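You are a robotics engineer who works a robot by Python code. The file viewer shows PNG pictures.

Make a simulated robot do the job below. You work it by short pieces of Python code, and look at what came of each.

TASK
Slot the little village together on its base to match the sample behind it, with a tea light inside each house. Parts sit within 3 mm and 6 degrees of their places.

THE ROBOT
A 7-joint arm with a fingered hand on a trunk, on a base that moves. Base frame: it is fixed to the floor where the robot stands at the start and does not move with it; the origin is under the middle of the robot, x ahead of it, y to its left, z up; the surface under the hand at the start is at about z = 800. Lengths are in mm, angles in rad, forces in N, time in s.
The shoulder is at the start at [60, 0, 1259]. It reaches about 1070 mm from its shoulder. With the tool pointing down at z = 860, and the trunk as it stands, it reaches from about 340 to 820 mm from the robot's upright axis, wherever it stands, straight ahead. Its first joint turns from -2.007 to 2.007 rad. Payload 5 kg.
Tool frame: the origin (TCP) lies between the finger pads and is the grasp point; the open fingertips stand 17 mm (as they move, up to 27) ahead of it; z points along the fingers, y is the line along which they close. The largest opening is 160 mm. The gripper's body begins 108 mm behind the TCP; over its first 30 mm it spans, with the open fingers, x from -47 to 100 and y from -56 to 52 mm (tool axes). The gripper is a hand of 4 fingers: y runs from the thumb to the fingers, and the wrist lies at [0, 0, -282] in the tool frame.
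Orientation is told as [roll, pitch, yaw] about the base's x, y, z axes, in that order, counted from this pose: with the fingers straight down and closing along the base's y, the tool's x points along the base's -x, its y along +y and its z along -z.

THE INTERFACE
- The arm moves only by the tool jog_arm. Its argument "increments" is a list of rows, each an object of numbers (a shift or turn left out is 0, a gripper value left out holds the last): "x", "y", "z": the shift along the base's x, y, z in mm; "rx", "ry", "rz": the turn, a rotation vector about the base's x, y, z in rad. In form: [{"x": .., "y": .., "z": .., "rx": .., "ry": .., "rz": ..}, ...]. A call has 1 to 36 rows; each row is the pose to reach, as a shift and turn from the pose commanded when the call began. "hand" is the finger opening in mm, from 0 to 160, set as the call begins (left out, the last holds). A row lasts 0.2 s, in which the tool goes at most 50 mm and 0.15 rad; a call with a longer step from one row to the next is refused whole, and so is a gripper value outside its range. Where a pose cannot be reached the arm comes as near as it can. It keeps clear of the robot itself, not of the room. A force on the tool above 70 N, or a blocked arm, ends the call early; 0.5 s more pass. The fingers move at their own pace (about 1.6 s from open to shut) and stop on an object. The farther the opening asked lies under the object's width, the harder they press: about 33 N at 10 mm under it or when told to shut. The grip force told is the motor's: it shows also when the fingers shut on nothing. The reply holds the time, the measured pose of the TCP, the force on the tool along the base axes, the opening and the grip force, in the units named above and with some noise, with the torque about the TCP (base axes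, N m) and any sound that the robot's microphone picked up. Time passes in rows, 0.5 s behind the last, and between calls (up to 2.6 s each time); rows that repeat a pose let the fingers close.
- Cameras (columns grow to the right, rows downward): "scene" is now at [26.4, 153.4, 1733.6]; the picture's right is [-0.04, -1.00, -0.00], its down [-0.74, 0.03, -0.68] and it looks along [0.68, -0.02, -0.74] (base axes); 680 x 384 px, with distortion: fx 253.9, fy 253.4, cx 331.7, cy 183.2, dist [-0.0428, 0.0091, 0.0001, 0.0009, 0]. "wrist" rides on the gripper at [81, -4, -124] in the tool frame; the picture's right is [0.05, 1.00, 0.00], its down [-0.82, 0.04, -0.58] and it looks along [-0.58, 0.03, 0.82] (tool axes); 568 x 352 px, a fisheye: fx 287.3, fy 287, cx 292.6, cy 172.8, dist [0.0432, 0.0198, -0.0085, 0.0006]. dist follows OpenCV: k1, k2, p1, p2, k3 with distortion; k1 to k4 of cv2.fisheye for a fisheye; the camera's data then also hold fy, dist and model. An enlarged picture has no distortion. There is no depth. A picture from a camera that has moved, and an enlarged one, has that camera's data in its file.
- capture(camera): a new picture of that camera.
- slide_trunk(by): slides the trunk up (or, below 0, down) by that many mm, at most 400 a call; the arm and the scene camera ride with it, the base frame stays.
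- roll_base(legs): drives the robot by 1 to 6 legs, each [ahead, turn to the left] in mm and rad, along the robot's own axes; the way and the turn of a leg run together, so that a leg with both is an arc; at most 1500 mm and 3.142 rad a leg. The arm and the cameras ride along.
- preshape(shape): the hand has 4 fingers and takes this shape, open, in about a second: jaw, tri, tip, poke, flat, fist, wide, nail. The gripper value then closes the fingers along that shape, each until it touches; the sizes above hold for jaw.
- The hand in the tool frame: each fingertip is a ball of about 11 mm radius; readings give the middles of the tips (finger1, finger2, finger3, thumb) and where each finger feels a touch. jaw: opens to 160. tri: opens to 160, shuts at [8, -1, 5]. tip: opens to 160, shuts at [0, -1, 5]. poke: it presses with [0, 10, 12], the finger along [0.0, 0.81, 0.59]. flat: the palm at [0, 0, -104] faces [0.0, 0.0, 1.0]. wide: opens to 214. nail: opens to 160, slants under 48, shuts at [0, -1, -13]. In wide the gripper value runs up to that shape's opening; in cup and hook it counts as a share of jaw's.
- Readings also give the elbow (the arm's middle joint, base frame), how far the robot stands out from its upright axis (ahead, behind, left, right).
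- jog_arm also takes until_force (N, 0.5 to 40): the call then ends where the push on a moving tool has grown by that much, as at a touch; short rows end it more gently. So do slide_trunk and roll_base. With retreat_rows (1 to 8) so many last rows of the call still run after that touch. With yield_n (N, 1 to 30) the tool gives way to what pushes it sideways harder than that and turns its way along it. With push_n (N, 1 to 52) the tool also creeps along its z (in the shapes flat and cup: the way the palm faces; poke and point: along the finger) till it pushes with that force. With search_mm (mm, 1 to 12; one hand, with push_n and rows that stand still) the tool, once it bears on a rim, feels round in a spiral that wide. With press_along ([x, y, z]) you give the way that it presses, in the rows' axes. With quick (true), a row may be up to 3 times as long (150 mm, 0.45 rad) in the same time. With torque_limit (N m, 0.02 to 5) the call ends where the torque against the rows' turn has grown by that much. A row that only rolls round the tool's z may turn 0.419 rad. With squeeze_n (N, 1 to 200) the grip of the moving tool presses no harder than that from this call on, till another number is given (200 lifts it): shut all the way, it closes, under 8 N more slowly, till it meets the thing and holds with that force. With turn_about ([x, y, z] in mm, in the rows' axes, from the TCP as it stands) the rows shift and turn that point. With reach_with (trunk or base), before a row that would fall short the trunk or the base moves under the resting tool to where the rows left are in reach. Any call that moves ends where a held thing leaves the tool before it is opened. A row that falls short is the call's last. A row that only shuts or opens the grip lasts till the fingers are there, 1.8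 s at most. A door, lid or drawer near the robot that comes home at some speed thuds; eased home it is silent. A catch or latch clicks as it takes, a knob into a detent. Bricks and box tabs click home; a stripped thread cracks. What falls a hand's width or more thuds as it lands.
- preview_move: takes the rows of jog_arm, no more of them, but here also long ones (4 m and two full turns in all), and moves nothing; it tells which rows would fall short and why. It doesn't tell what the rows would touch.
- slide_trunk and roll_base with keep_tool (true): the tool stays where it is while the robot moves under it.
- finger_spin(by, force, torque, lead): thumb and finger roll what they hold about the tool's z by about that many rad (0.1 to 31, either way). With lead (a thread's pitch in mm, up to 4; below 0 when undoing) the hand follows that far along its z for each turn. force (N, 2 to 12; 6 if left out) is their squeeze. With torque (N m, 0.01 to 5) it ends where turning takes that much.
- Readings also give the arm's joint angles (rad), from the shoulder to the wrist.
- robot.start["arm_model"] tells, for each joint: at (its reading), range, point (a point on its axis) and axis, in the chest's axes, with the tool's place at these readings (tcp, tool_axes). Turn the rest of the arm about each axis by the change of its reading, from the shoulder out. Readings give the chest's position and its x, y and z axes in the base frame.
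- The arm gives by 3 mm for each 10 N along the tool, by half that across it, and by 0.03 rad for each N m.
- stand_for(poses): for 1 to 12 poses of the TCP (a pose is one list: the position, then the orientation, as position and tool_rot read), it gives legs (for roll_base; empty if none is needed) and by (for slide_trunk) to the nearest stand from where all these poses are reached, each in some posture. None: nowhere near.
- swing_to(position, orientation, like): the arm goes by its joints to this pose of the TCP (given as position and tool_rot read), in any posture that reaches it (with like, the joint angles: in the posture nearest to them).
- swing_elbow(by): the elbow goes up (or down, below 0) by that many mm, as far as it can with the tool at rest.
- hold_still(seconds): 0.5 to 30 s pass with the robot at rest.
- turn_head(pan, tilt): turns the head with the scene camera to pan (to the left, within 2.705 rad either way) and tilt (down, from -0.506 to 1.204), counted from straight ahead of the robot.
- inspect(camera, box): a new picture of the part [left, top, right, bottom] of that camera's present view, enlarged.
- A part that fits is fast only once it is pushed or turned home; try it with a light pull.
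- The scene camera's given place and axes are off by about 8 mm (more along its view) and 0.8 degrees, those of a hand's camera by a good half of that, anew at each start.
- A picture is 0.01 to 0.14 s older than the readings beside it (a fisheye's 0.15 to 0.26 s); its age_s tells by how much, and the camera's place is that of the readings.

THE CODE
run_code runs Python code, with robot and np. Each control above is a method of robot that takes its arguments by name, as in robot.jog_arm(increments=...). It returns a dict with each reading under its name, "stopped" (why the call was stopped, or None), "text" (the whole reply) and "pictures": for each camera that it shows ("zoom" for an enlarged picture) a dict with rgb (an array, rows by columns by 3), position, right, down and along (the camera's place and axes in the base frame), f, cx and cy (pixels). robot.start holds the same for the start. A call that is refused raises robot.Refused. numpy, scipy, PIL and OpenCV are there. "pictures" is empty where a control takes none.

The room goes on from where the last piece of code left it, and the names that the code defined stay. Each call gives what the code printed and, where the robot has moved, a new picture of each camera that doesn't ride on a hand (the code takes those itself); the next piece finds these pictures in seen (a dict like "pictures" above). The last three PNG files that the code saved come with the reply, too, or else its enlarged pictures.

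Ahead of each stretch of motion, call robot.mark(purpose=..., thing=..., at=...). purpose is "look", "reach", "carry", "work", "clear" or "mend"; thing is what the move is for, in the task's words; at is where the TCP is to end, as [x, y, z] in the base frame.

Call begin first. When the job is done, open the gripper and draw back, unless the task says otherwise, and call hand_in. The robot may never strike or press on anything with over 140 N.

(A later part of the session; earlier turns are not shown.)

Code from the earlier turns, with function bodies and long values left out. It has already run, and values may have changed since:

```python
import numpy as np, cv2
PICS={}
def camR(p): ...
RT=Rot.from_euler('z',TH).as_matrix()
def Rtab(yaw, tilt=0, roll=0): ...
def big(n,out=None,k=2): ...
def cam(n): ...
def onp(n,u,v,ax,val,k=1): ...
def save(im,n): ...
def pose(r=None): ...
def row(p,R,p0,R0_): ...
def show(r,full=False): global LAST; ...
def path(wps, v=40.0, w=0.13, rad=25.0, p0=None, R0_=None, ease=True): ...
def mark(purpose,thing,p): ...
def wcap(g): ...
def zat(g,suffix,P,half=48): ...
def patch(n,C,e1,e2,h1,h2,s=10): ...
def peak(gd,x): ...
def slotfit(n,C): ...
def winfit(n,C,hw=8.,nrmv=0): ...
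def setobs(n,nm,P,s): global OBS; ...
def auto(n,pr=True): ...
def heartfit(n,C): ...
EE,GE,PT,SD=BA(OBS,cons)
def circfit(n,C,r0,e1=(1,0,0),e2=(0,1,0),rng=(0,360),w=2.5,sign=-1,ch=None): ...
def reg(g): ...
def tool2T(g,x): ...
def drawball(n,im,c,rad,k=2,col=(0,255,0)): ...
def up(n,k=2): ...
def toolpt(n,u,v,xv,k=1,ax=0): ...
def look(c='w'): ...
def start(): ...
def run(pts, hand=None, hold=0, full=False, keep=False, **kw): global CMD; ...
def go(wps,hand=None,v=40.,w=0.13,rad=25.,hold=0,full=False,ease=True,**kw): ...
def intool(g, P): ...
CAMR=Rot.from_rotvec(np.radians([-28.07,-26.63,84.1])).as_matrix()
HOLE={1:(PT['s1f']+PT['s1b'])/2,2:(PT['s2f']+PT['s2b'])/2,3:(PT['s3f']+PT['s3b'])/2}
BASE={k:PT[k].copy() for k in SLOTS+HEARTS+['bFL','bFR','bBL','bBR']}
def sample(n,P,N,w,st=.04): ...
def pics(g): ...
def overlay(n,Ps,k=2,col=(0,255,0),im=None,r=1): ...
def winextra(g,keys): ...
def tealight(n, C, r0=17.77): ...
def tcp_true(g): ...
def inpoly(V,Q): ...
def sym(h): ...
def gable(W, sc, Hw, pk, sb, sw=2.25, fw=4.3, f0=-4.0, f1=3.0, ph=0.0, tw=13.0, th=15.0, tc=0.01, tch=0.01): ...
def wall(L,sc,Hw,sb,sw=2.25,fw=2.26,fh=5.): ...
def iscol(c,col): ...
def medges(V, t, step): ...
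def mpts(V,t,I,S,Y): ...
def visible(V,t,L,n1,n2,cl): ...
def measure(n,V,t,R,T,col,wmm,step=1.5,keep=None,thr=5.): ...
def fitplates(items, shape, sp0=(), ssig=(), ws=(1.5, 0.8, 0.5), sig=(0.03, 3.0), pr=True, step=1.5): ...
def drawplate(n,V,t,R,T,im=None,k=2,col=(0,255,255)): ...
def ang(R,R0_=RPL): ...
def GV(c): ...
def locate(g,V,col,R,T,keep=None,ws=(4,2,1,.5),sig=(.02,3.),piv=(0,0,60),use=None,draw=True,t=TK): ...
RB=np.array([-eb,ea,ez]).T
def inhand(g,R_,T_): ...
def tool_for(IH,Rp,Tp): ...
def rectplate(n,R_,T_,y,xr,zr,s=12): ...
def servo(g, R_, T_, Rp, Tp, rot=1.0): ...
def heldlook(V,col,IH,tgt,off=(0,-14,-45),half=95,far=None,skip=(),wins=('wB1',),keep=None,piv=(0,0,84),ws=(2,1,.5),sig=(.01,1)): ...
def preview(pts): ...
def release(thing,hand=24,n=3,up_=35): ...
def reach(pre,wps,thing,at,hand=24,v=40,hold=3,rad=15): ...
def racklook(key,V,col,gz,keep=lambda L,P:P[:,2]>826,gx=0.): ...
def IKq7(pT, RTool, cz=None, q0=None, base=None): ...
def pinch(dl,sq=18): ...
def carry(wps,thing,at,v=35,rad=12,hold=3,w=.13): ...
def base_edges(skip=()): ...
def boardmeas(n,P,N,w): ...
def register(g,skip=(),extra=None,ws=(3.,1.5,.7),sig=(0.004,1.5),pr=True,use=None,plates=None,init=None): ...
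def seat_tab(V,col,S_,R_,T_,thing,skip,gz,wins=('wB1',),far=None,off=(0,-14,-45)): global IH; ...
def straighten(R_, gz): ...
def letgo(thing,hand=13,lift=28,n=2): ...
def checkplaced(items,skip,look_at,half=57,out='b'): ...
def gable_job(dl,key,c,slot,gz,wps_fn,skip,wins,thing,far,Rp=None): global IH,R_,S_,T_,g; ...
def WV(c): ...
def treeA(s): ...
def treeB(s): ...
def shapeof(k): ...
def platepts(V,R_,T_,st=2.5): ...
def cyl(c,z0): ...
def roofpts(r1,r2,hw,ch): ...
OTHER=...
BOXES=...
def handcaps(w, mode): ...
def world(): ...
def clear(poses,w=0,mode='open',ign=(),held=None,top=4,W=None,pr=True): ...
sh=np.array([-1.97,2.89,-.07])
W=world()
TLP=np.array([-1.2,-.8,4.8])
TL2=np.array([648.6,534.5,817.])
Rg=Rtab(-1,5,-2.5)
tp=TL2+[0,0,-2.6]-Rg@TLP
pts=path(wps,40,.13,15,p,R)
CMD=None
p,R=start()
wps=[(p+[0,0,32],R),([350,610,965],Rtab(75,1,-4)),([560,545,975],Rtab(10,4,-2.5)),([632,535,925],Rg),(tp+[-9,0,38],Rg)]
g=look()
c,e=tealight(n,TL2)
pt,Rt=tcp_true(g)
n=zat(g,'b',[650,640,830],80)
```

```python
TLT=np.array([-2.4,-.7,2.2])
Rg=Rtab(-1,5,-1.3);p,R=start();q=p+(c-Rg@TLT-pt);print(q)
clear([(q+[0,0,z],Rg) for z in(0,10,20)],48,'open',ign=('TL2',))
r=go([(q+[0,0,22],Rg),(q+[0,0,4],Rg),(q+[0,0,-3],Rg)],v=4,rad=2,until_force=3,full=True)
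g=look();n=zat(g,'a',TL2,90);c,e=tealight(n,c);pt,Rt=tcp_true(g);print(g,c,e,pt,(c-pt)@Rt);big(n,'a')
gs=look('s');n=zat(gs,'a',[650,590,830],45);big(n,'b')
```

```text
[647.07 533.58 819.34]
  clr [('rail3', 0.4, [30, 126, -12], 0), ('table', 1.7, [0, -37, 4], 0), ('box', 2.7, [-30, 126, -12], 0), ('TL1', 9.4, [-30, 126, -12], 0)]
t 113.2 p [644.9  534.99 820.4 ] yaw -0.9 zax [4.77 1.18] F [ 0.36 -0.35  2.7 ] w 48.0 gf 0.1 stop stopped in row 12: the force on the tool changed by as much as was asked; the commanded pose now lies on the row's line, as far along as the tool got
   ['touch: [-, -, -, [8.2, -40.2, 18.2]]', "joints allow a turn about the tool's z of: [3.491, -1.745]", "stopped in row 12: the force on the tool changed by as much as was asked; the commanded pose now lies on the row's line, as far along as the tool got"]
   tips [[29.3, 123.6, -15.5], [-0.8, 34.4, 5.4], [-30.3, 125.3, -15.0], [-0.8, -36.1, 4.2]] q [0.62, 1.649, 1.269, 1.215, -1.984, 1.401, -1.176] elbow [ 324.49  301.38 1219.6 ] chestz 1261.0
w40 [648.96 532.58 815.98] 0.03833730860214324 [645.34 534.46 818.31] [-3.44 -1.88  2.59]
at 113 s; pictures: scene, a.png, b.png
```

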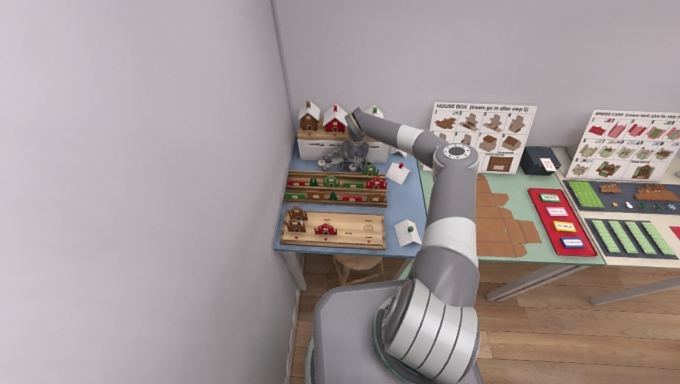

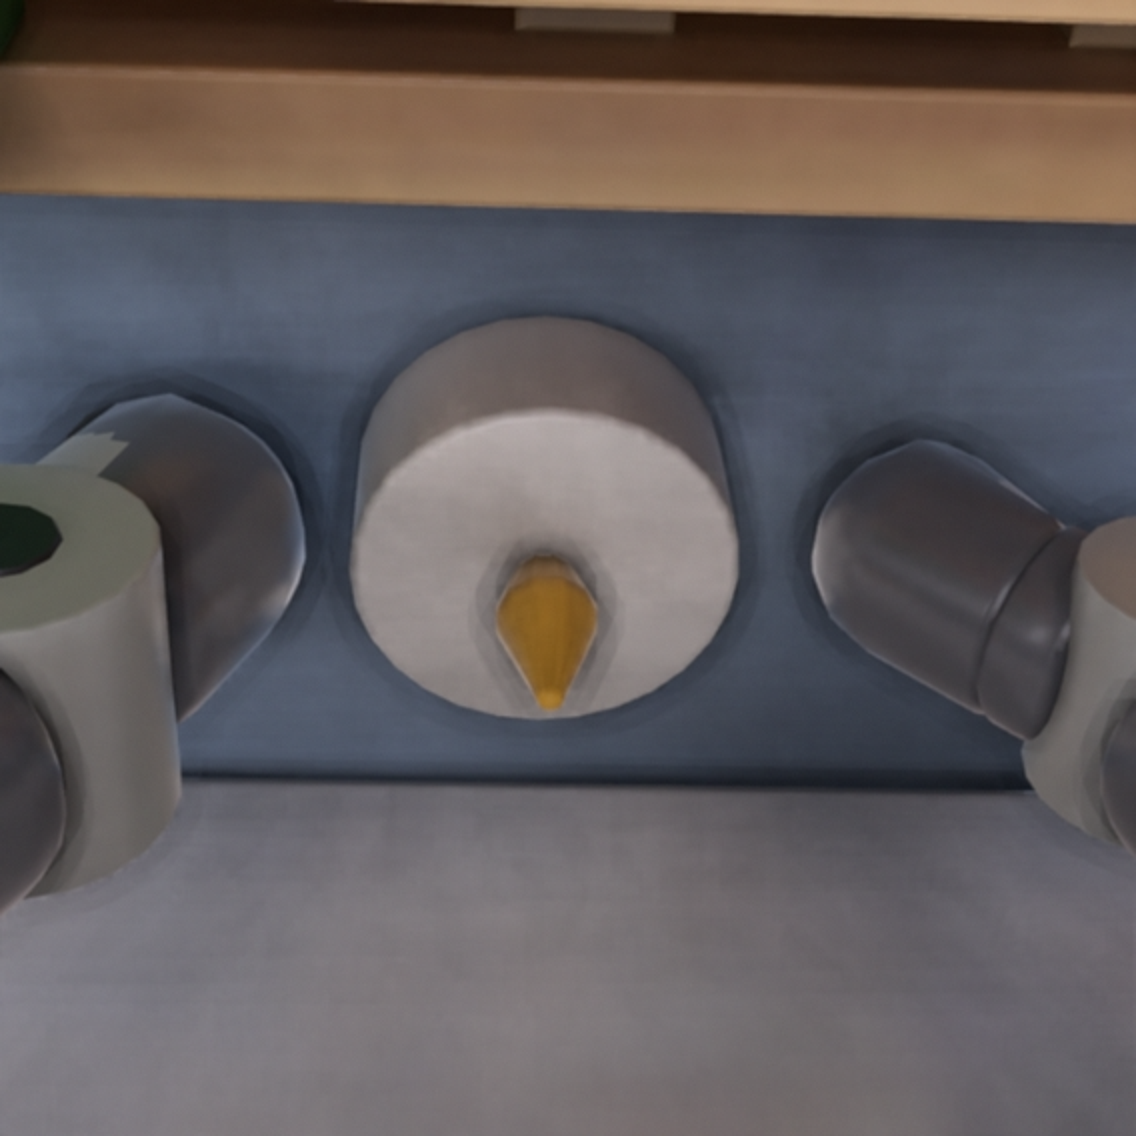

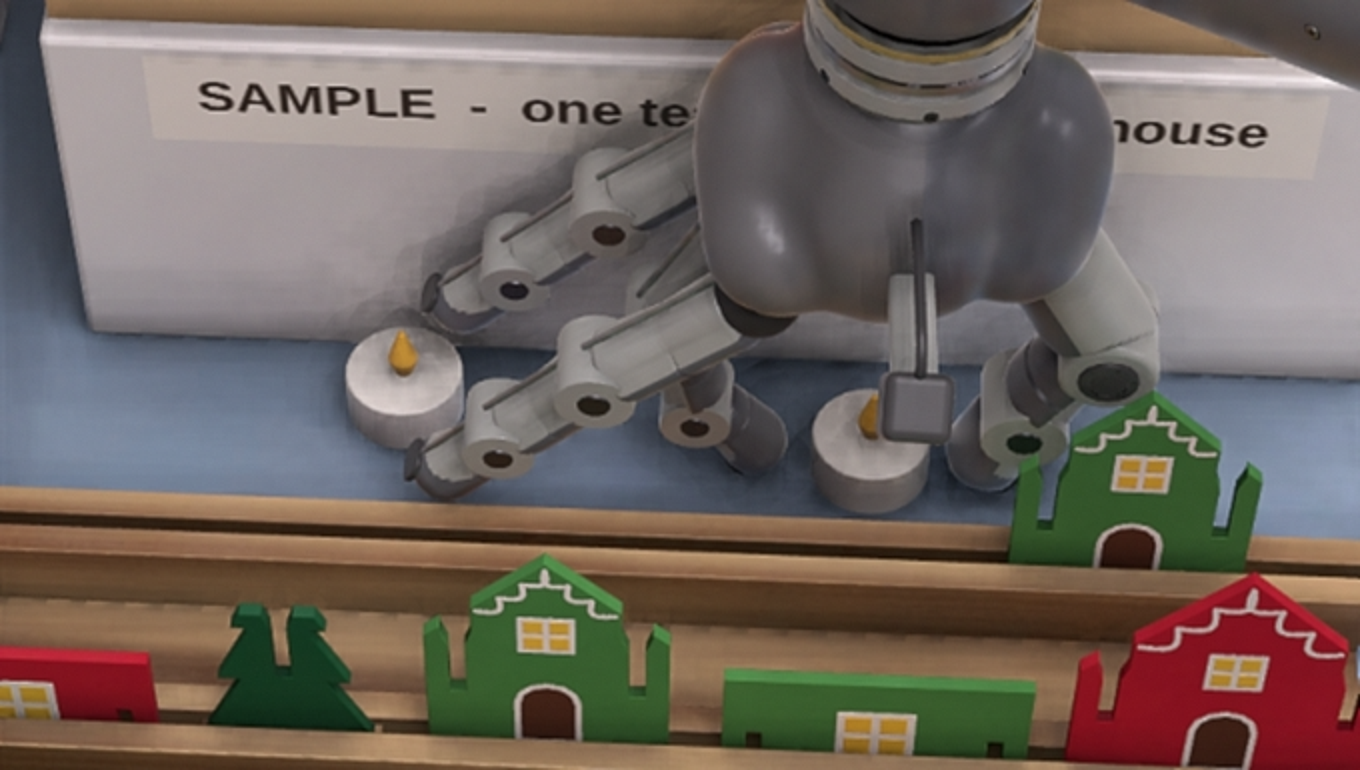

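```python
def pinch_light(dxy,lift=35,back=-8):
    p,R=start();q=p+[dxy[0],dxy[1],.4]
    pts=[(p+(q-p)*k,R) for k in(.5,.85,.9,.95,1)]+[(q+[back*max(0,z-14)/(lift-14),0,z],R) for z in(3,9,17,26,lift-3,lift)]
    return run(pts,hand=20,squeeze_n=11,hold=2,full=True)
mark('carry','tea light for the red house',HOLE[2]+[0,0,18])
r=pinch_light([1.3,-1.])
g=look();n=zat(g,'a',pose()[0]+[0,0,-3],80);pt,Rt=tcp_true(g);c,e=tealight(n,pt+Rt@TLT);print(g,c,e,pt,(c-pt)@Rt);big(n,'a')
```

```text
t 116.4 p [638.07 532.6  855.2 ] yaw -0.9 zax [4.77 1.29] F [-0.08  0.49  0.3 ] w 30.8 gf 10.7 stop None
   ['mean force: [-0.11, 0.34, 0.0]', 'touch: [-, [0.5, 17.2, 6.3], -, [-0.5, -18.1, 5.1]]', "joints allow a turn about the tool's z of: [3.84, -1.745]"]
   tips [[30.2, 95.2, 3.1], [-0.6, 25.0, 6.0], [-29.5, 98.9, 3.0], [0.7, -28.0, 4.5]] q [0.653, 1.581, 1.272, 1.292, -1.951, 1.428, -1.159] elbow [ 320.09  286.78 1245.3 ] chestz 1261.0
w42 [641.77 533.65 851.79] 0.07738866720504589 [638.98 534.08 854.23] [-2.57 -0.45  2.66]
at 116 s; pictures: scene, a.png
```

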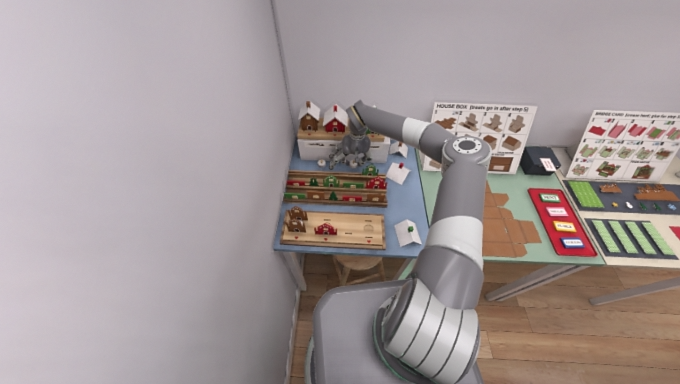

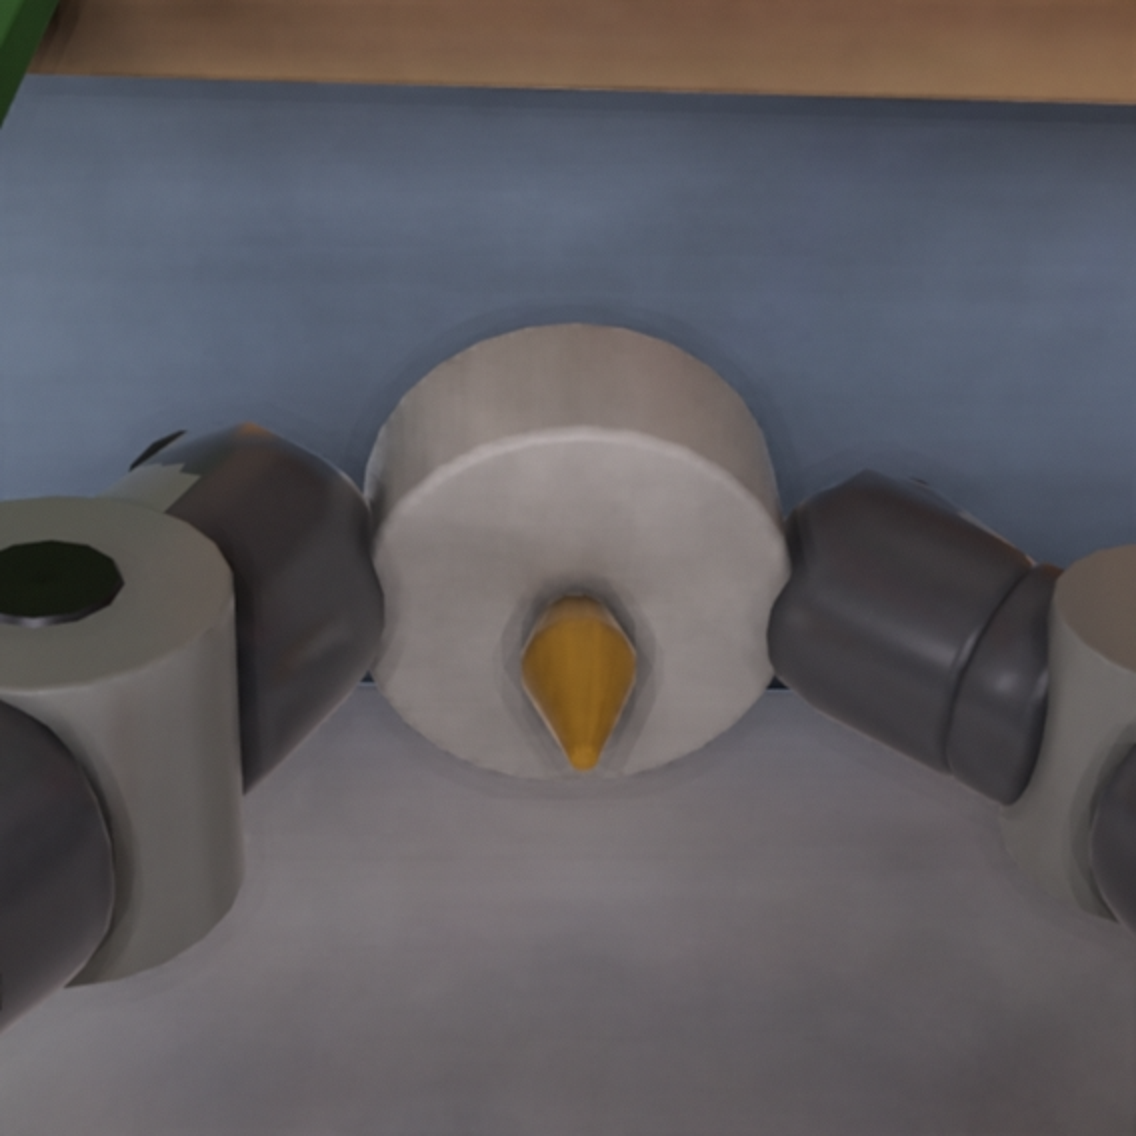

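```python
del OTHER['TL2'];TLH=(c-pt)@Rt
Rp=Rtab(-176,5,-1.3);pf=HOLE[2]+[0,0,17+13]-Rp@TLH;p,R=start()
wps=[([628,535,935],R),([540,550,965],Rtab(-25,5,-1.3)),([430,590,965],Rtab(-110,5,-1.3)),([pf[0]+6,pf[1]-4,945],Rp),([pf[0]+1.5,pf[1]-2,890],Rp),(pf+[1,-1,0],Rp)]
pts=path(wps,35,.13,15,p,R);held=(cyl([0,0],0)-[0,0,17])@Rtab(0,5,-1.3)+TLH
clear(pts,33,'hold',held=held,top=5)
r=carry(wps,'tea light for the red house',pf-[0,0,14],rad=15)
def lightlook(hole,skip,wins=('wB1',)):
    g=look();n=zat(g,'a',pose()[0]+[0,0,-14],80);zat(g,'b',HOLE[hole],150);register(g,skip=skip,extra=winextra(g,wins))
    pt,Rt=tcp_true(g);c,e=tealight(n,pt+Rt@TLH);print(g,'light',c-HOLE[hole],round(e,2),(c-pt)@Rt);save(overlay(n,[e[0] for e in base_edges(skip)]),'a');return g,c
g,c=lightlook(2,('s1f','s1b',1,'s2f'),());save(up(g),'w')
```

```text
clr [('PgR1', 11.2, 'held', 29), ('box', 13.0, [-30, 94, 6], 0), ('PgB2', 13.7, [0, -61, -54], 29), ('base', 14.0, [30, 94, 6], 29), ('PgB1', 19.6, [0, -61, -54], 29)]
t 123.1 p [346.41 633.29 854.9 ] yaw -175.7 zax [-5.03 -1.75] F [-0.14  0.14 -0.5 ] w 30.8 gf 11.4 stop None
   ['mean force: [0.39, -0.04, -0.13]', 'touch: [-, [0.3, 16.7, 6.5], -, [-0.2, -18.0, 5.3]]', "joints allow a turn about the tool's z of: [0.0, -5.585]"]
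   tips [[30.2, 95.2, 3.1], [-0.6, 25.0, 6.0], [-29.5, 98.9, 3.0], [0.7, -28.0, 4.5]] q [0.777, 1.864, 1.417, 2.04, -2.463, 1.97, 2.297] elbow [ 286.78  255.59 1147.4 ] chestz 1263.7
w43 n 236 inl 233 pl 141 hearts 0 rot [-0.22  0.13  0.13] tr [4.26 1.45 0.51] sd [0.12 0.1  0.06] [0.3  0.37 0.18]
w43 light [ 4.86  0.37 28.75] 0.07 [-3.16 -0.31  3.22]
at 123 s; pictures: scene, a.png, w.png
```

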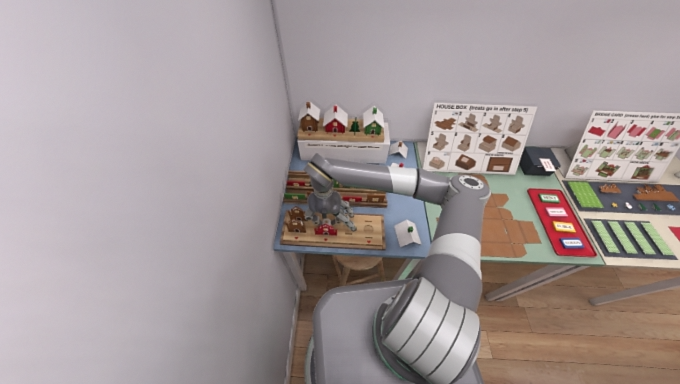

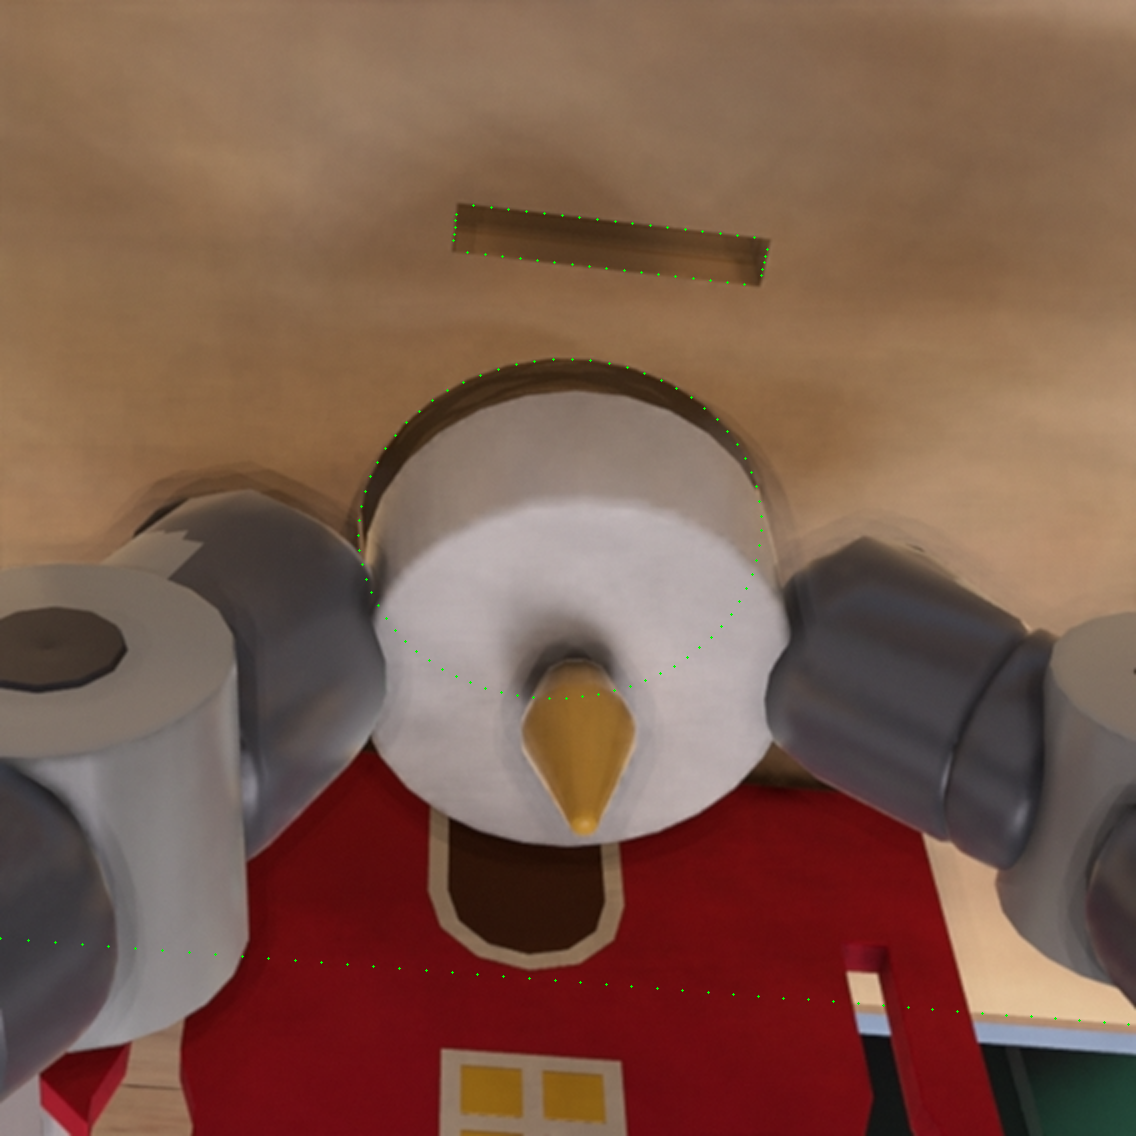

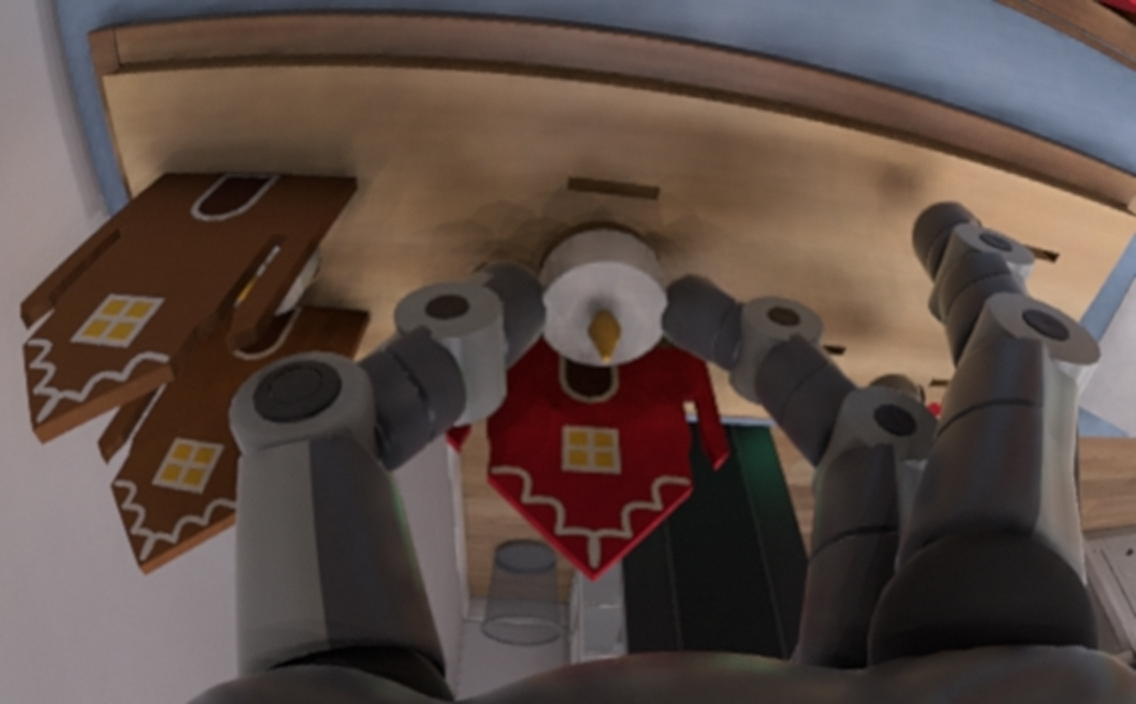

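```python
def set_light(hole,c,skip,wins=()):
    global CMD
    p,R=start();q=p+(HOLE[hole]+[0,0,20.5]-c)
    go([((q*[1,1,0]+[0,0,(p[2]+q[2])/2]),R),(q,R)],v=3,ease=False,hold=3,keep=True)
    g,c=lightlook(hole,skip,wins);p,R=start();e=(c-HOLE[hole]);q=p-e*[1,1,0]
    r=run([(q,R)]+[(q-[0,0,z],R) for z in np.arange(.8,e[2]-12,1.2)],until_force=3,keep=True,full=True)
    return lightlook(hole,skip,wins)
g,c=set_light(2,c,('s1f','s1b',1,'s2f'))
```

```text
t 124.6 p [340.27 631.89 844.6 ] yaw -176.1 zax [-5.11 -1.6 ] F [ 0.64 -0.21  0.1 ] w 30.8 gf 10.5 stop None
   ['mean force: [-0.09, 0.17, -0.52]', 'touch: [-, [0.2, 17.3, 6.5], -, [-0.8, -17.1, 5.9]]', "joints allow a turn about the tool's z of: [0.0, -5.585]"]
w44 n 216 inl 199 pl 125 hearts 0 rot [0.   0.1  0.06] tr [ 4.64  1.33 -0.24] sd [0.14 0.1  0.06] [0.29 0.42 0.19]
w44 light [ 0.85  0.21 21.44] 0.07 [-2.89 -0.34  2.81]
t 126.2 p [339.99 632.46 841.2 ] yaw -176.1 zax [-5.11 -1.6 ] F [-0.    0.42  0.6 ] w 30.8 gf 11.5 stop stopped in row 5: the force on the tool changed by as much as was asked; the commanded pose now lies on the row's line, as far along as the tool got
   ['touch: [-, [-0.1, 17.0, 6.5], -, [-0.2, -18.8, 5.8]]', "joints allow a turn about the tool's z of: [0.0, -5.585]", "stopped in row 5: the force on the tool changed by as much as was asked; the commanded pose now lies on the row's line, as far along as the tool got"]
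   tips [[30.2, 95.2, 3.1], [-0.6, 25.0, 6.0], [-29.5, 98.9, 3.0], [0.7, -28.0, 4.5]] q [0.784, 1.88, 1.395, 2.047, -2.478, 1.953, 2.32] elbow [ 284.1   254.71 1139.5 ] chestz 1263.7
w45 n 148 inl 122 pl 114 hearts 0 rot [-0.08 -0.03  0.11] tr [5.   1.34 2.41] sd [0.17 0.15 0.08] [0.46 0.55 0.25]
w45 light [-0.21  0.13 20.08] 0.07 [-3.13 -0.22  3.2 ]
at 126 s; pictures: scene, a.png
```

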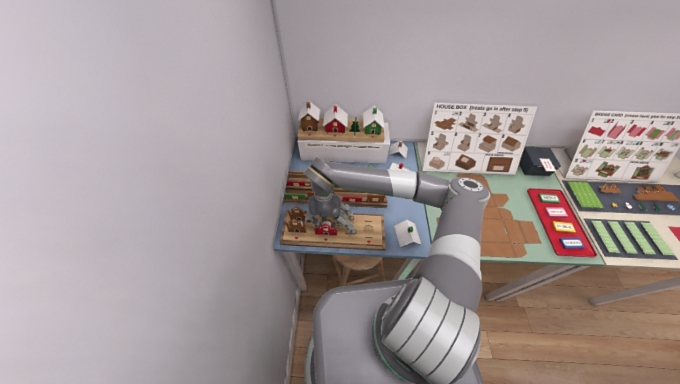

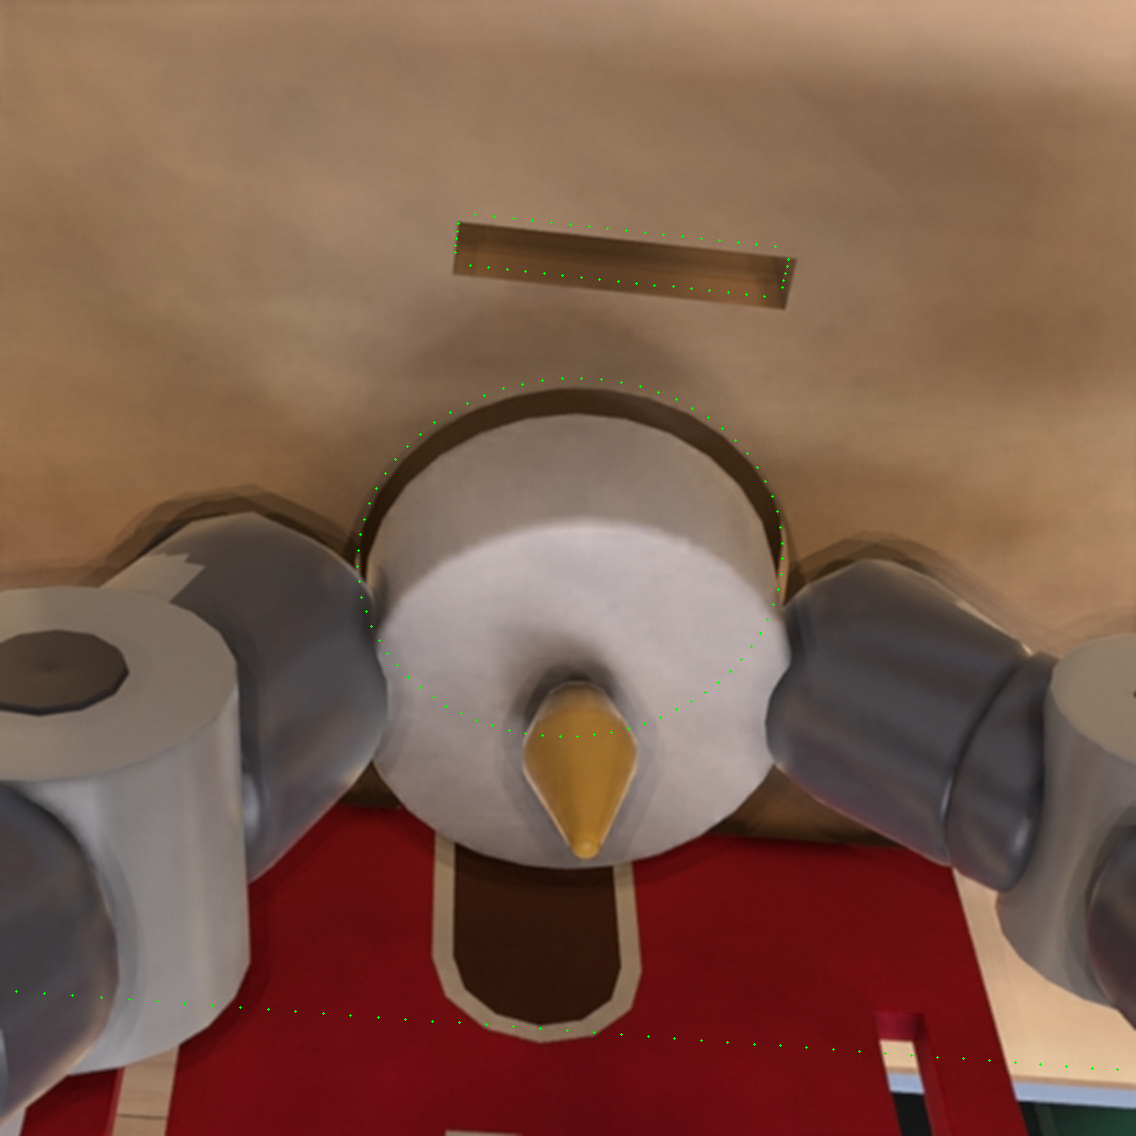

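```python
_reg=register
def ge0(g):
    Rs=RT.T@camR(PICS[g]);Rt=Rs@CAMR.T;return np.r_[0,0,0,Rs.T@(np.array([2.2,.6,.2])+2.0*Rt[:,0])]
_look=look
def look(c='w'):
    g=_look(c)
    if c=='w': GE[g]=ge0(g)
    return g
def register(g,skip=(),extra=None,ws=(3.,2.,1.2,.7),sig=(0.004,2.5),pr=True,use=None,plates=None,init=None):
    return _reg(g,skip,extra,ws,sig,pr,use,plates,(ge0(g) if g[0]=='w' else None) if init is None else init)
PIN=np.array([-2.5,.3,4.5])
sk=('s1f','s1b',1,'s2f');register('w45',skip=sk)
pt,Rt=tcp_true('w45');c,e=tealight('w45_a',pt+Rt@TLH);print(c-HOLE[2]);save(overlay('w45_a',[e[0] for e in base_edges(sk)]),'a')
for h in(16,17,18): print(h,circfit('w45_a',c-[0,0,h],18,rng=(-55,55),w=1.2,sign=0)[:2],onp('w45_a',578,413,2,c[2]-h,2)-HOLE[2])
```

```text
w45 n 240 inl 238 pl 125 hearts 0 rot [-0.14  0.16  0.11] tr [ 5.18  1.41 -0.33] sd [0.12 0.09 0.06] [0.28 0.35 0.18]
[-0.29  0.12 17.88]
16 (array([341.23, 632.58, 822.35]), np.float64(17.861653494754908)) [17.78  1.89  1.88]
17 (array([340.55, 632.46, 821.35]), np.float64(17.989865649440315)) [17.23  1.77  0.88]
18 (array([339.88, 632.33, 820.35]), np.float64(18.11975580849542)) [16.68  1.65 -0.12]
at 126 s; pictures: a.png
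```

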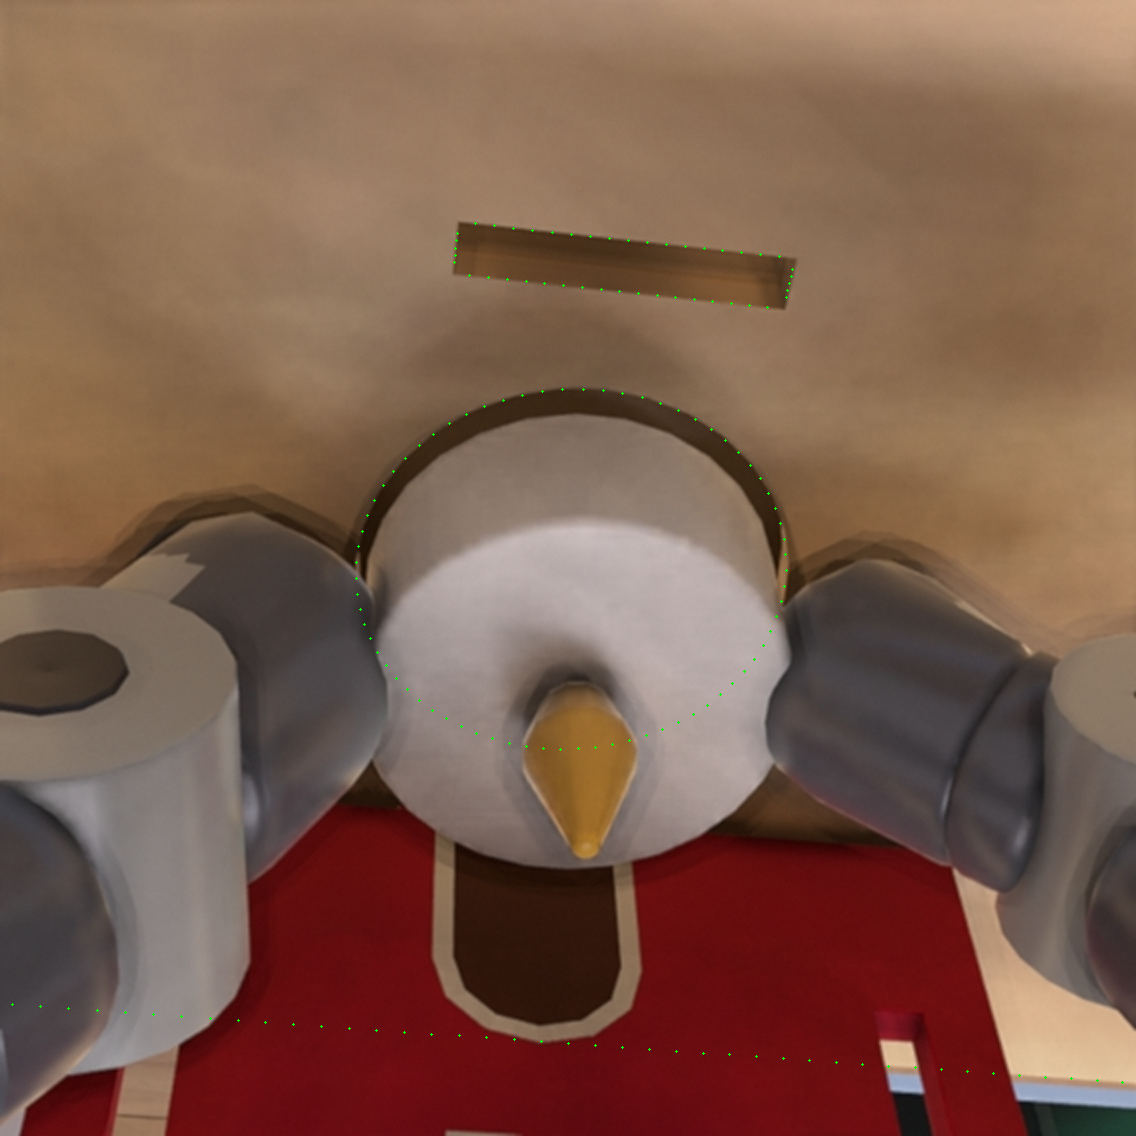

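```python
p,R=start();mark('clear','tea light in the red house',p+[0,0,6])
r=run([(p+[.3,0,0],R),(p+[.4,0,.5],R),(p+[.4,0,1],R),(p+[.4,0,3],R),(p+[.4,0,7],R)],hand=45,hold=2,full=True)
g=look();n=zat(g,'a',pose()[0]+[0,0,-14],80);zat(g,'b',HOLE[2],150);register(g,skip=sk);c,e=tealight(n,HOLE[2]+[0,0,14]);print(c-HOLE[2],e);big(n,'a')
```

```text
t 128.6 p [340.56 632.04 849.6 ] yaw -176.1 zax [-5.11 -1.6 ] F [-0.07  0.07 -0.4 ] w 45.2 gf 0.1 stop None
   ['mean force: [-0.02, 0.57, 0.21]', "joints allow a turn about the tool's z of: [0.0, -5.585]"]
   tips [[29.8, 124.1, -15.1], [0.0, 32.3, 5.8], [-30.5, 124.6, -15.2], [0.0, -36.3, 3.7]] q [0.78, 1.869, 1.405, 2.051, -2.466, 1.962, 2.32] elbow [ 283.89  253.65 1143.3 ] chestz 1263.7
w46 n 219 inl 201 pl 161 hearts 0 rot [-0.16  0.07  0.09] tr [4.4  1.89 0.42] sd [0.11 0.09 0.05] [0.27 0.36 0.17]
[ 0.73  0.2  13.45] 0.06566701555391852
at 129 s; pictures: scene, a.png
```

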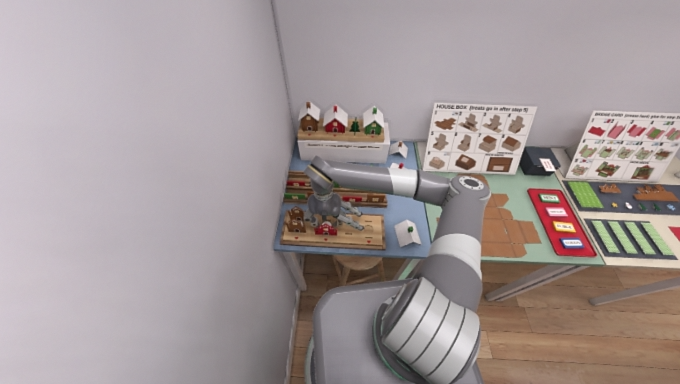

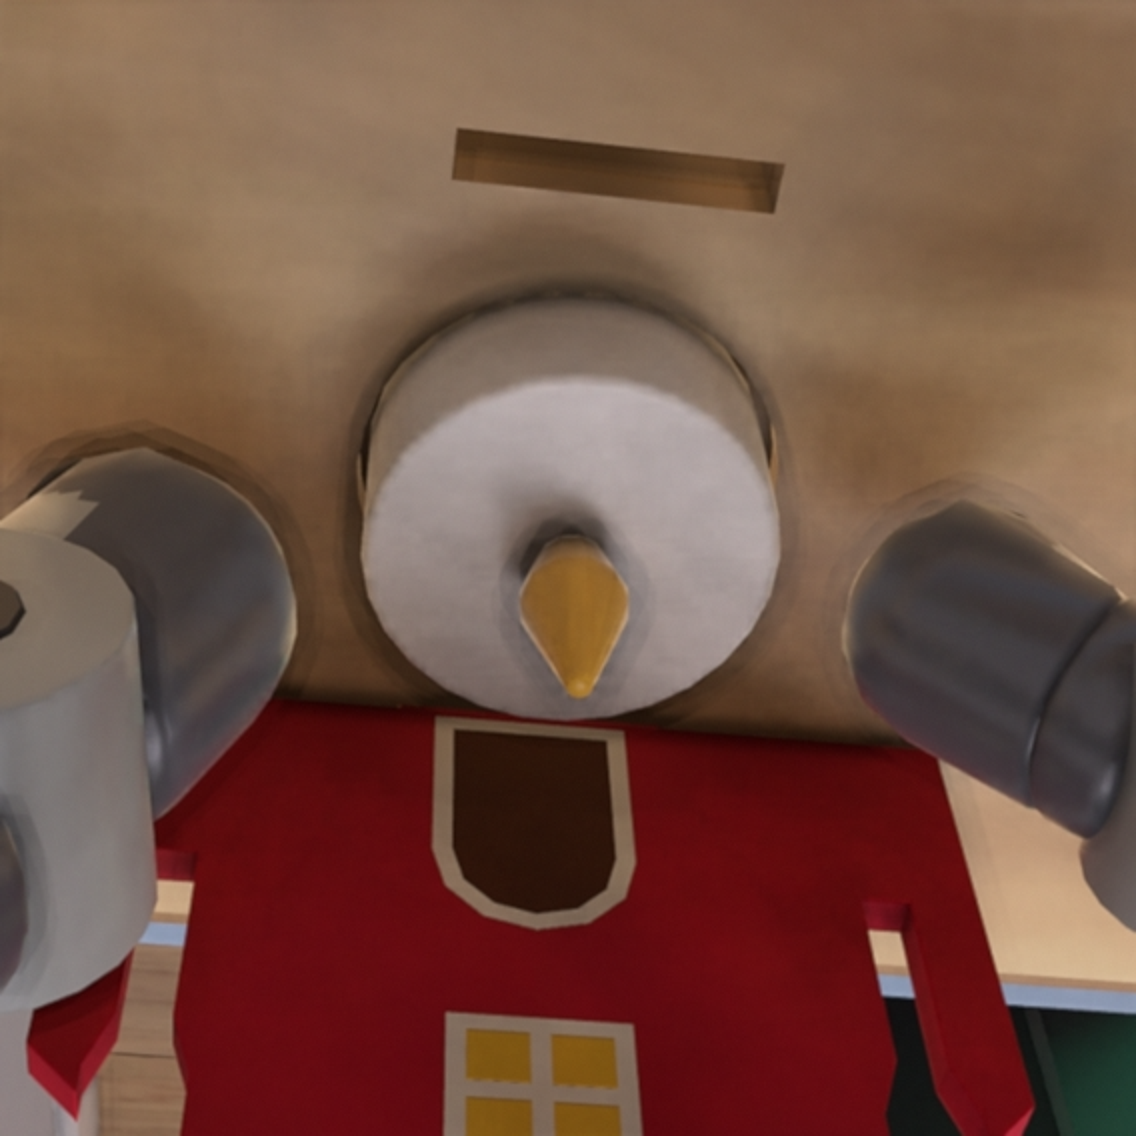

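```python
OTHER['TL2']=cyl(HOLE[2],817.5);BOXES['box']=([692.3,382,790],[850,781,927.5])
W=world();TL1=np.array([667.3,677.8,816.6]);res=[]
for yw in range(2,11,1):
    for tl in range(8,19,1):
        for rl in(-1.5,-2.5):
            R=Rtab(yw,tl,rl);p=TL1+[0,0,-2.6]-R@[0,-1,4.8]
            a=clear([(p+[0,0,z],R) for z in(0,15,35)],46,'open',ign=('TL1','table'),W=W,pr=False);b=clear([(p+[-3,0,20],R)],33,'hold',ign=('TL1',),W=W,pr=False)
            res.append((a,b,yw,tl,rl))
res.sort(reverse=True);print(np.array(res[:10]))
for yw,tl,rl in((5,12,-2),(4,13,-2),(6,11,-2)):
    R=Rtab(yw,tl,rl);p=TL1+[0,0,-2.6]-R@[0,-1,4.8]
    clear([(p+[0,0,z],R) for z in(0,15,30,60)],46,'open',ign=('TL1',),top=6);clear([(p,R)],33,'hold',ign=('TL1',))
```

```text
[[ 3.21 -6.23  3.   18.   -2.5 ]
 [ 3.13 -4.93  4.   16.   -2.5 ]
 [ 3.   -5.38  4.   16.   -1.5 ]
 [ 2.85 -5.22  4.   17.   -1.5 ]
 [ 2.83 -6.75  3.   18.   -1.5 ]
 [ 2.76 -4.74  4.   17.   -2.5 ]
 [ 2.52 -5.11  4.   15.   -2.5 ]
 [ 2.45 -5.05  4.   18.   -1.5 ]
 [ 2.42 -6.43  3.   17.   -2.5 ]
 [ 2.42 -4.54  4.   18.   -2.5 ]]
  clr [('table', 0.8, [0, -36, 4], 0), ('box', 1.7, [-30, 104, -34], 0), ('rail3', 2.7, [30, 126, -12], 0), ('wall', 9.2, [-30, 126, -12], 0), ('sbase', 9.8, [-28, -33, -127], 0), ('shouses', 23.8, [-28, -33, -127], 0)]
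  clr [('box', -7.1, [-30, 94, 6], 0), ('table', -1.9, [30, 94, 6], 0), ('rail3', 5.2, [30, 90, -12], 0), ('sbase', 9.8, [-28, -33, -127], 0)]
  clr [('box', 0.7, [-30, 104, -34], 0), ('table', 0.8, [0, -36, 4], 0), ('rail3', 4.3, [30, 126, -12], 0), ('wall', 9.5, [-30, 126, -12], 0), ('sbase', 11.6, [-30, 104, -34], 3), ('gG2', 23.2, [88, -12, -122], 0)]
  clr [('box', -8.6, [-30, 94, 6], 0), ('table', -2.5, [30, 94, 6], 0), ('rail3', 6.4, [30, 90, -12], 0), ('sbase', 12.7, [-28, -33, -127], 0)]
  clr [('table', 0.8, [0, -36, 4], 0), ('rail3', 1.2, [30, 126, -12], 0), ('box', 2.7, [-30, 104, -34], 0), ('sbase', 6.8, [-28, -33, -127], 0), ('wall', 8.9, [-30, 126, -12], 0), ('shouses', 20.8, [-28, -33, -127], 0)]
  clr [('box', -5.5, [-30, 94, 6], 0), ('table', -1.4, [30, 94, 6], 0), ('rail3', 4.1, [30, 90, -12], 0), ('sbase', 6.8, [-28, -33, -127], 0)]
at 129 s; pictures: none, as the robot has not moved
```

```python
_hc=handcaps
def handcaps(w,mode):
    if isinstance(mode,str): return _hc(w,mode)
    return _hc(w,'open')*(1-mode)+_hc(w,'hold')*mode
Rg=Rtab(4.5,15,-2);tp=TL1+[0,0,-2.6]-Rg@[0,-1,4.8]
for (da,dz,dy),m in zip([(0,0,0),(-2,3,0),(-4,9,1),(-7,17,2),(-11,26,3),(-15,35,4),(-16,40,4)],(.35,.45,.55,.65,.75,.85,1.)):
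    clear([(tp+[da,0,dz],Rtab(4.5+dy,15,-2))],33,m,ign=('TL1',),top=3)
p,R=start();mark('clear','tea light in the red house',p+[12,-8,110])
wps=[(p+[1,0,40],R),(p+[12,-8,110],R)];pts=path(wps,35,.13,12,p,R);clear(pts,45,'open',ign=('TL2',))
r=run(pts)
mark('reach','third tea light',tp)
r=robot.swing_elbow(by=230);show(r,True);CMD=None
p,R=start()
wps=[([440,620,975],Rtab(-100,8,-2)),([560,665,985],Rtab(-5,14,-2)),([640,677,935],Rg),(tp+[-12,0,42],Rg)]
pts=path(wps,40,.13,15,p,R);clear(pts,46,'open',top=5);print(preview(pts),len(pts))
```

```text
clr [('box', 0.4, [-30, 104, -22], 0), ('table', 1.0, [0, -29, 4], 0), ('rail3', 3.6, [30, 109, -14], 0)]
  clr [('box', 1.2, [-30, 104, -16], 0), ('rail3', 2.7, [30, 107, -12], 0), ('table', 4.0, [0, -29, 4], 0)]
  clr [('rail3', 0.5, [30, 109, -2], 0), ('box', 3.7, [-30, 104, -10], 0), ('table', 10.0, [0, -29, 4], 0)]
  clr [('rail3', -0.5, [30, 106, 0], 0), ('box', 6.8, [-30, 106, 0], 0), ('table', 18.0, [0, -29, 4], 0)]
  clr [('rail3', 3.5, [30, 102, 2], 0), ('box', 11.1, [-30, 102, 2], 0), ('table', 27.0, [0, -29, 4], 0)]
  clr [('rail3', 10.2, [30, 99, 4], 0), ('box', 15.8, [-30, 99, 4], 0), ('sbase', 32.9, [-30, 88, -29], 0)]
  clr [('rail3', 12.3, [30, 94, 6], 0), ('box', 15.3, [-30, 94, 6], 0), ('sbase', 32.7, [-30, 88, -21], 0)]
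  clr [('PgR1', 12.2, [0, -35, 4], 0), ('PgB1', 22.1, [0, -54, -38], 0), ('PgB2', 22.6, [0, -54, -38], 0), ('base', 32.8, [0, -35, 4], 0)]
t 129.9 p [352.01 624.43 957.8 ] yaw -176.0 zax [-4.93 -1.65] F [-0.28 -0.29  0.4 ] w 45.2 gf 0.1 stop None
   ["joints allow a turn about the tool's z of: [0.873, -5.411]"]
t 132.2 p [352.22 623.8  957.2 ] yaw -176.1 zax [-5.16 -1.72] F [ 0.5  -0.49 -0.6 ] w 45.2 gf 0.0 stop None
   tips [[30.4, 125.0, -15.1], [0.0, 32.3, 5.8], [-30.5, 124.6, -15.2], [0.0, -36.3, 3.7]] q [0.656, 1.072, 1.182, 2.089, -1.522, 1.25, 2.515] elbow [ 282.75  303.57 1436.  ] chestz 1262.9
  clr [('wall', 9.4, [-30, 126, -12], 28), ('box', 15.2, [-30, 108, -30], 28), ('sbase', 26.0, [-30, 104, -34], 28), ('TL1', 27.7, [0, -36, 4], 28), ('rail3', 33.7, [30, 126, -12], 28)]
['would fall short: row 14, 15 (row 14: joint 7 at its end (1 is at the shoulder); short by 9.0 mm and 0.733 rad; another posture of the arm reaches the last pose; with reach_with the robot looks for a place from which the rows are in reach)', 'fingertips at the last pose, as now bent (base frame): [[998.0, 125.0, 873.0], [965.0, 33.0, 857.0], [1042.0, 88.0, 888.0], [920.0, -19.0, 857.0]]']
False 29
at 132 s; pictures: scene
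```

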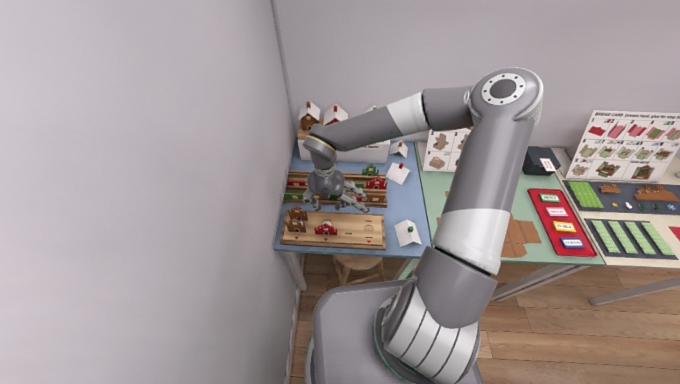

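```python
def rows_of(pts,p0,Rc):
    out=[];prev=np.zeros(3)
    for p,R in pts:
        w=row(p,R,p0,Rc);rv=np.array([w['rx'],w['ry'],w['rz']]);a=np.linalg.norm(rv)
        if a>1e-6:
            alt=rv*(1-2*np.pi/a)
            if np.linalg.norm(alt-prev)<np.linalg.norm(rv-prev): rv=alt
        w['rx'],w['ry'],w['rz']=map(float,rv);prev=rv;out.append(w)
    return out
def run(pts,hand=None,hold=0,full=False,keep=False,**kw):
    global CMD
    p0,Rc=start();pts=list(pts)+[pts[-1]]*hold
    while pts:
        ch,pts=pts[:36],pts[36:];a=dict(increments=rows_of(ch,p0,Rc),**kw)
        if hand is not None: a['hand']=hand
        r=robot.jog_arm(**a);show(r,full and not pts)
        if r['stopped'] or 'out of reach' in r['text']: CMD=None;break
        p0,Rc=ch[-1];CMD=(p0,Rc) if (keep or np.linalg.norm(r['ft_force'])>3) else None
    return r
def preview(pts):
    p0,Rc=start();rows=rows_of(pts,p0,Rc);k=int(np.ceil(len(rows)/35));sel=rows[k-1::k]+[rows[-1]]
    t=robot.preview_move(increments=sel)['text'].split('\n');ok=t[0].startswith('every row')
    if not ok: print(t)
    return ok
wps=[([440,620,975],Rtab(-100,8,-2)),([560,655,985],Rtab(-5,14,-2)),([638,668,935],Rg),(tp+[-12,-5,42],Rg)]
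r=reach(None,wps,'third tea light',tp,hand=46)
g=look();save(up(g),'w');n=zat(g,'a',TL1,70);c,e=tealight(n,TL1);pt,Rt=tcp_true(g);print(g,c,e,pt,(c-pt)@Rt,circfit(n,TL1,17.8,w=3,sign=0));big(n,'a')
gs=look('s');n=zat(gs,'a',[650,730,850],45);big(n,'b')
```

```text
t 138.8 p [653.24 673.73 861.5 ] yaw 5.0 zax [14.88  2.8 ] F [ 0.15 -0.71  0.3 ] w 45.2 gf 0.0 stop None
   ['mean force: [0.39, -0.15, -0.35]', "joints allow a turn about the tool's z of: [4.189, -2.094]"]
   tips [[30.4, 125.0, -15.1], [0.0, 32.3, 5.8], [-30.5, 124.6, -15.2], [0.0, -36.3, 3.7]] q [0.347, 1.386, 0.96, 1.297, -1.695, 1.019, -0.846] elbow [ 345.21  398.37 1314.4 ] chestz 1265.0
w47 [668.57 678.52 816.92] 0.063168511687687 [653.38 674.1  859.97] [-3.5   1.79 45.69] (array([668.85, 678.57, 816.6 ]), np.float64(17.809531142067208), np.float64(0.0615291360694048))
at 139 s; pictures: scene, w.png, a.png, b.png
```

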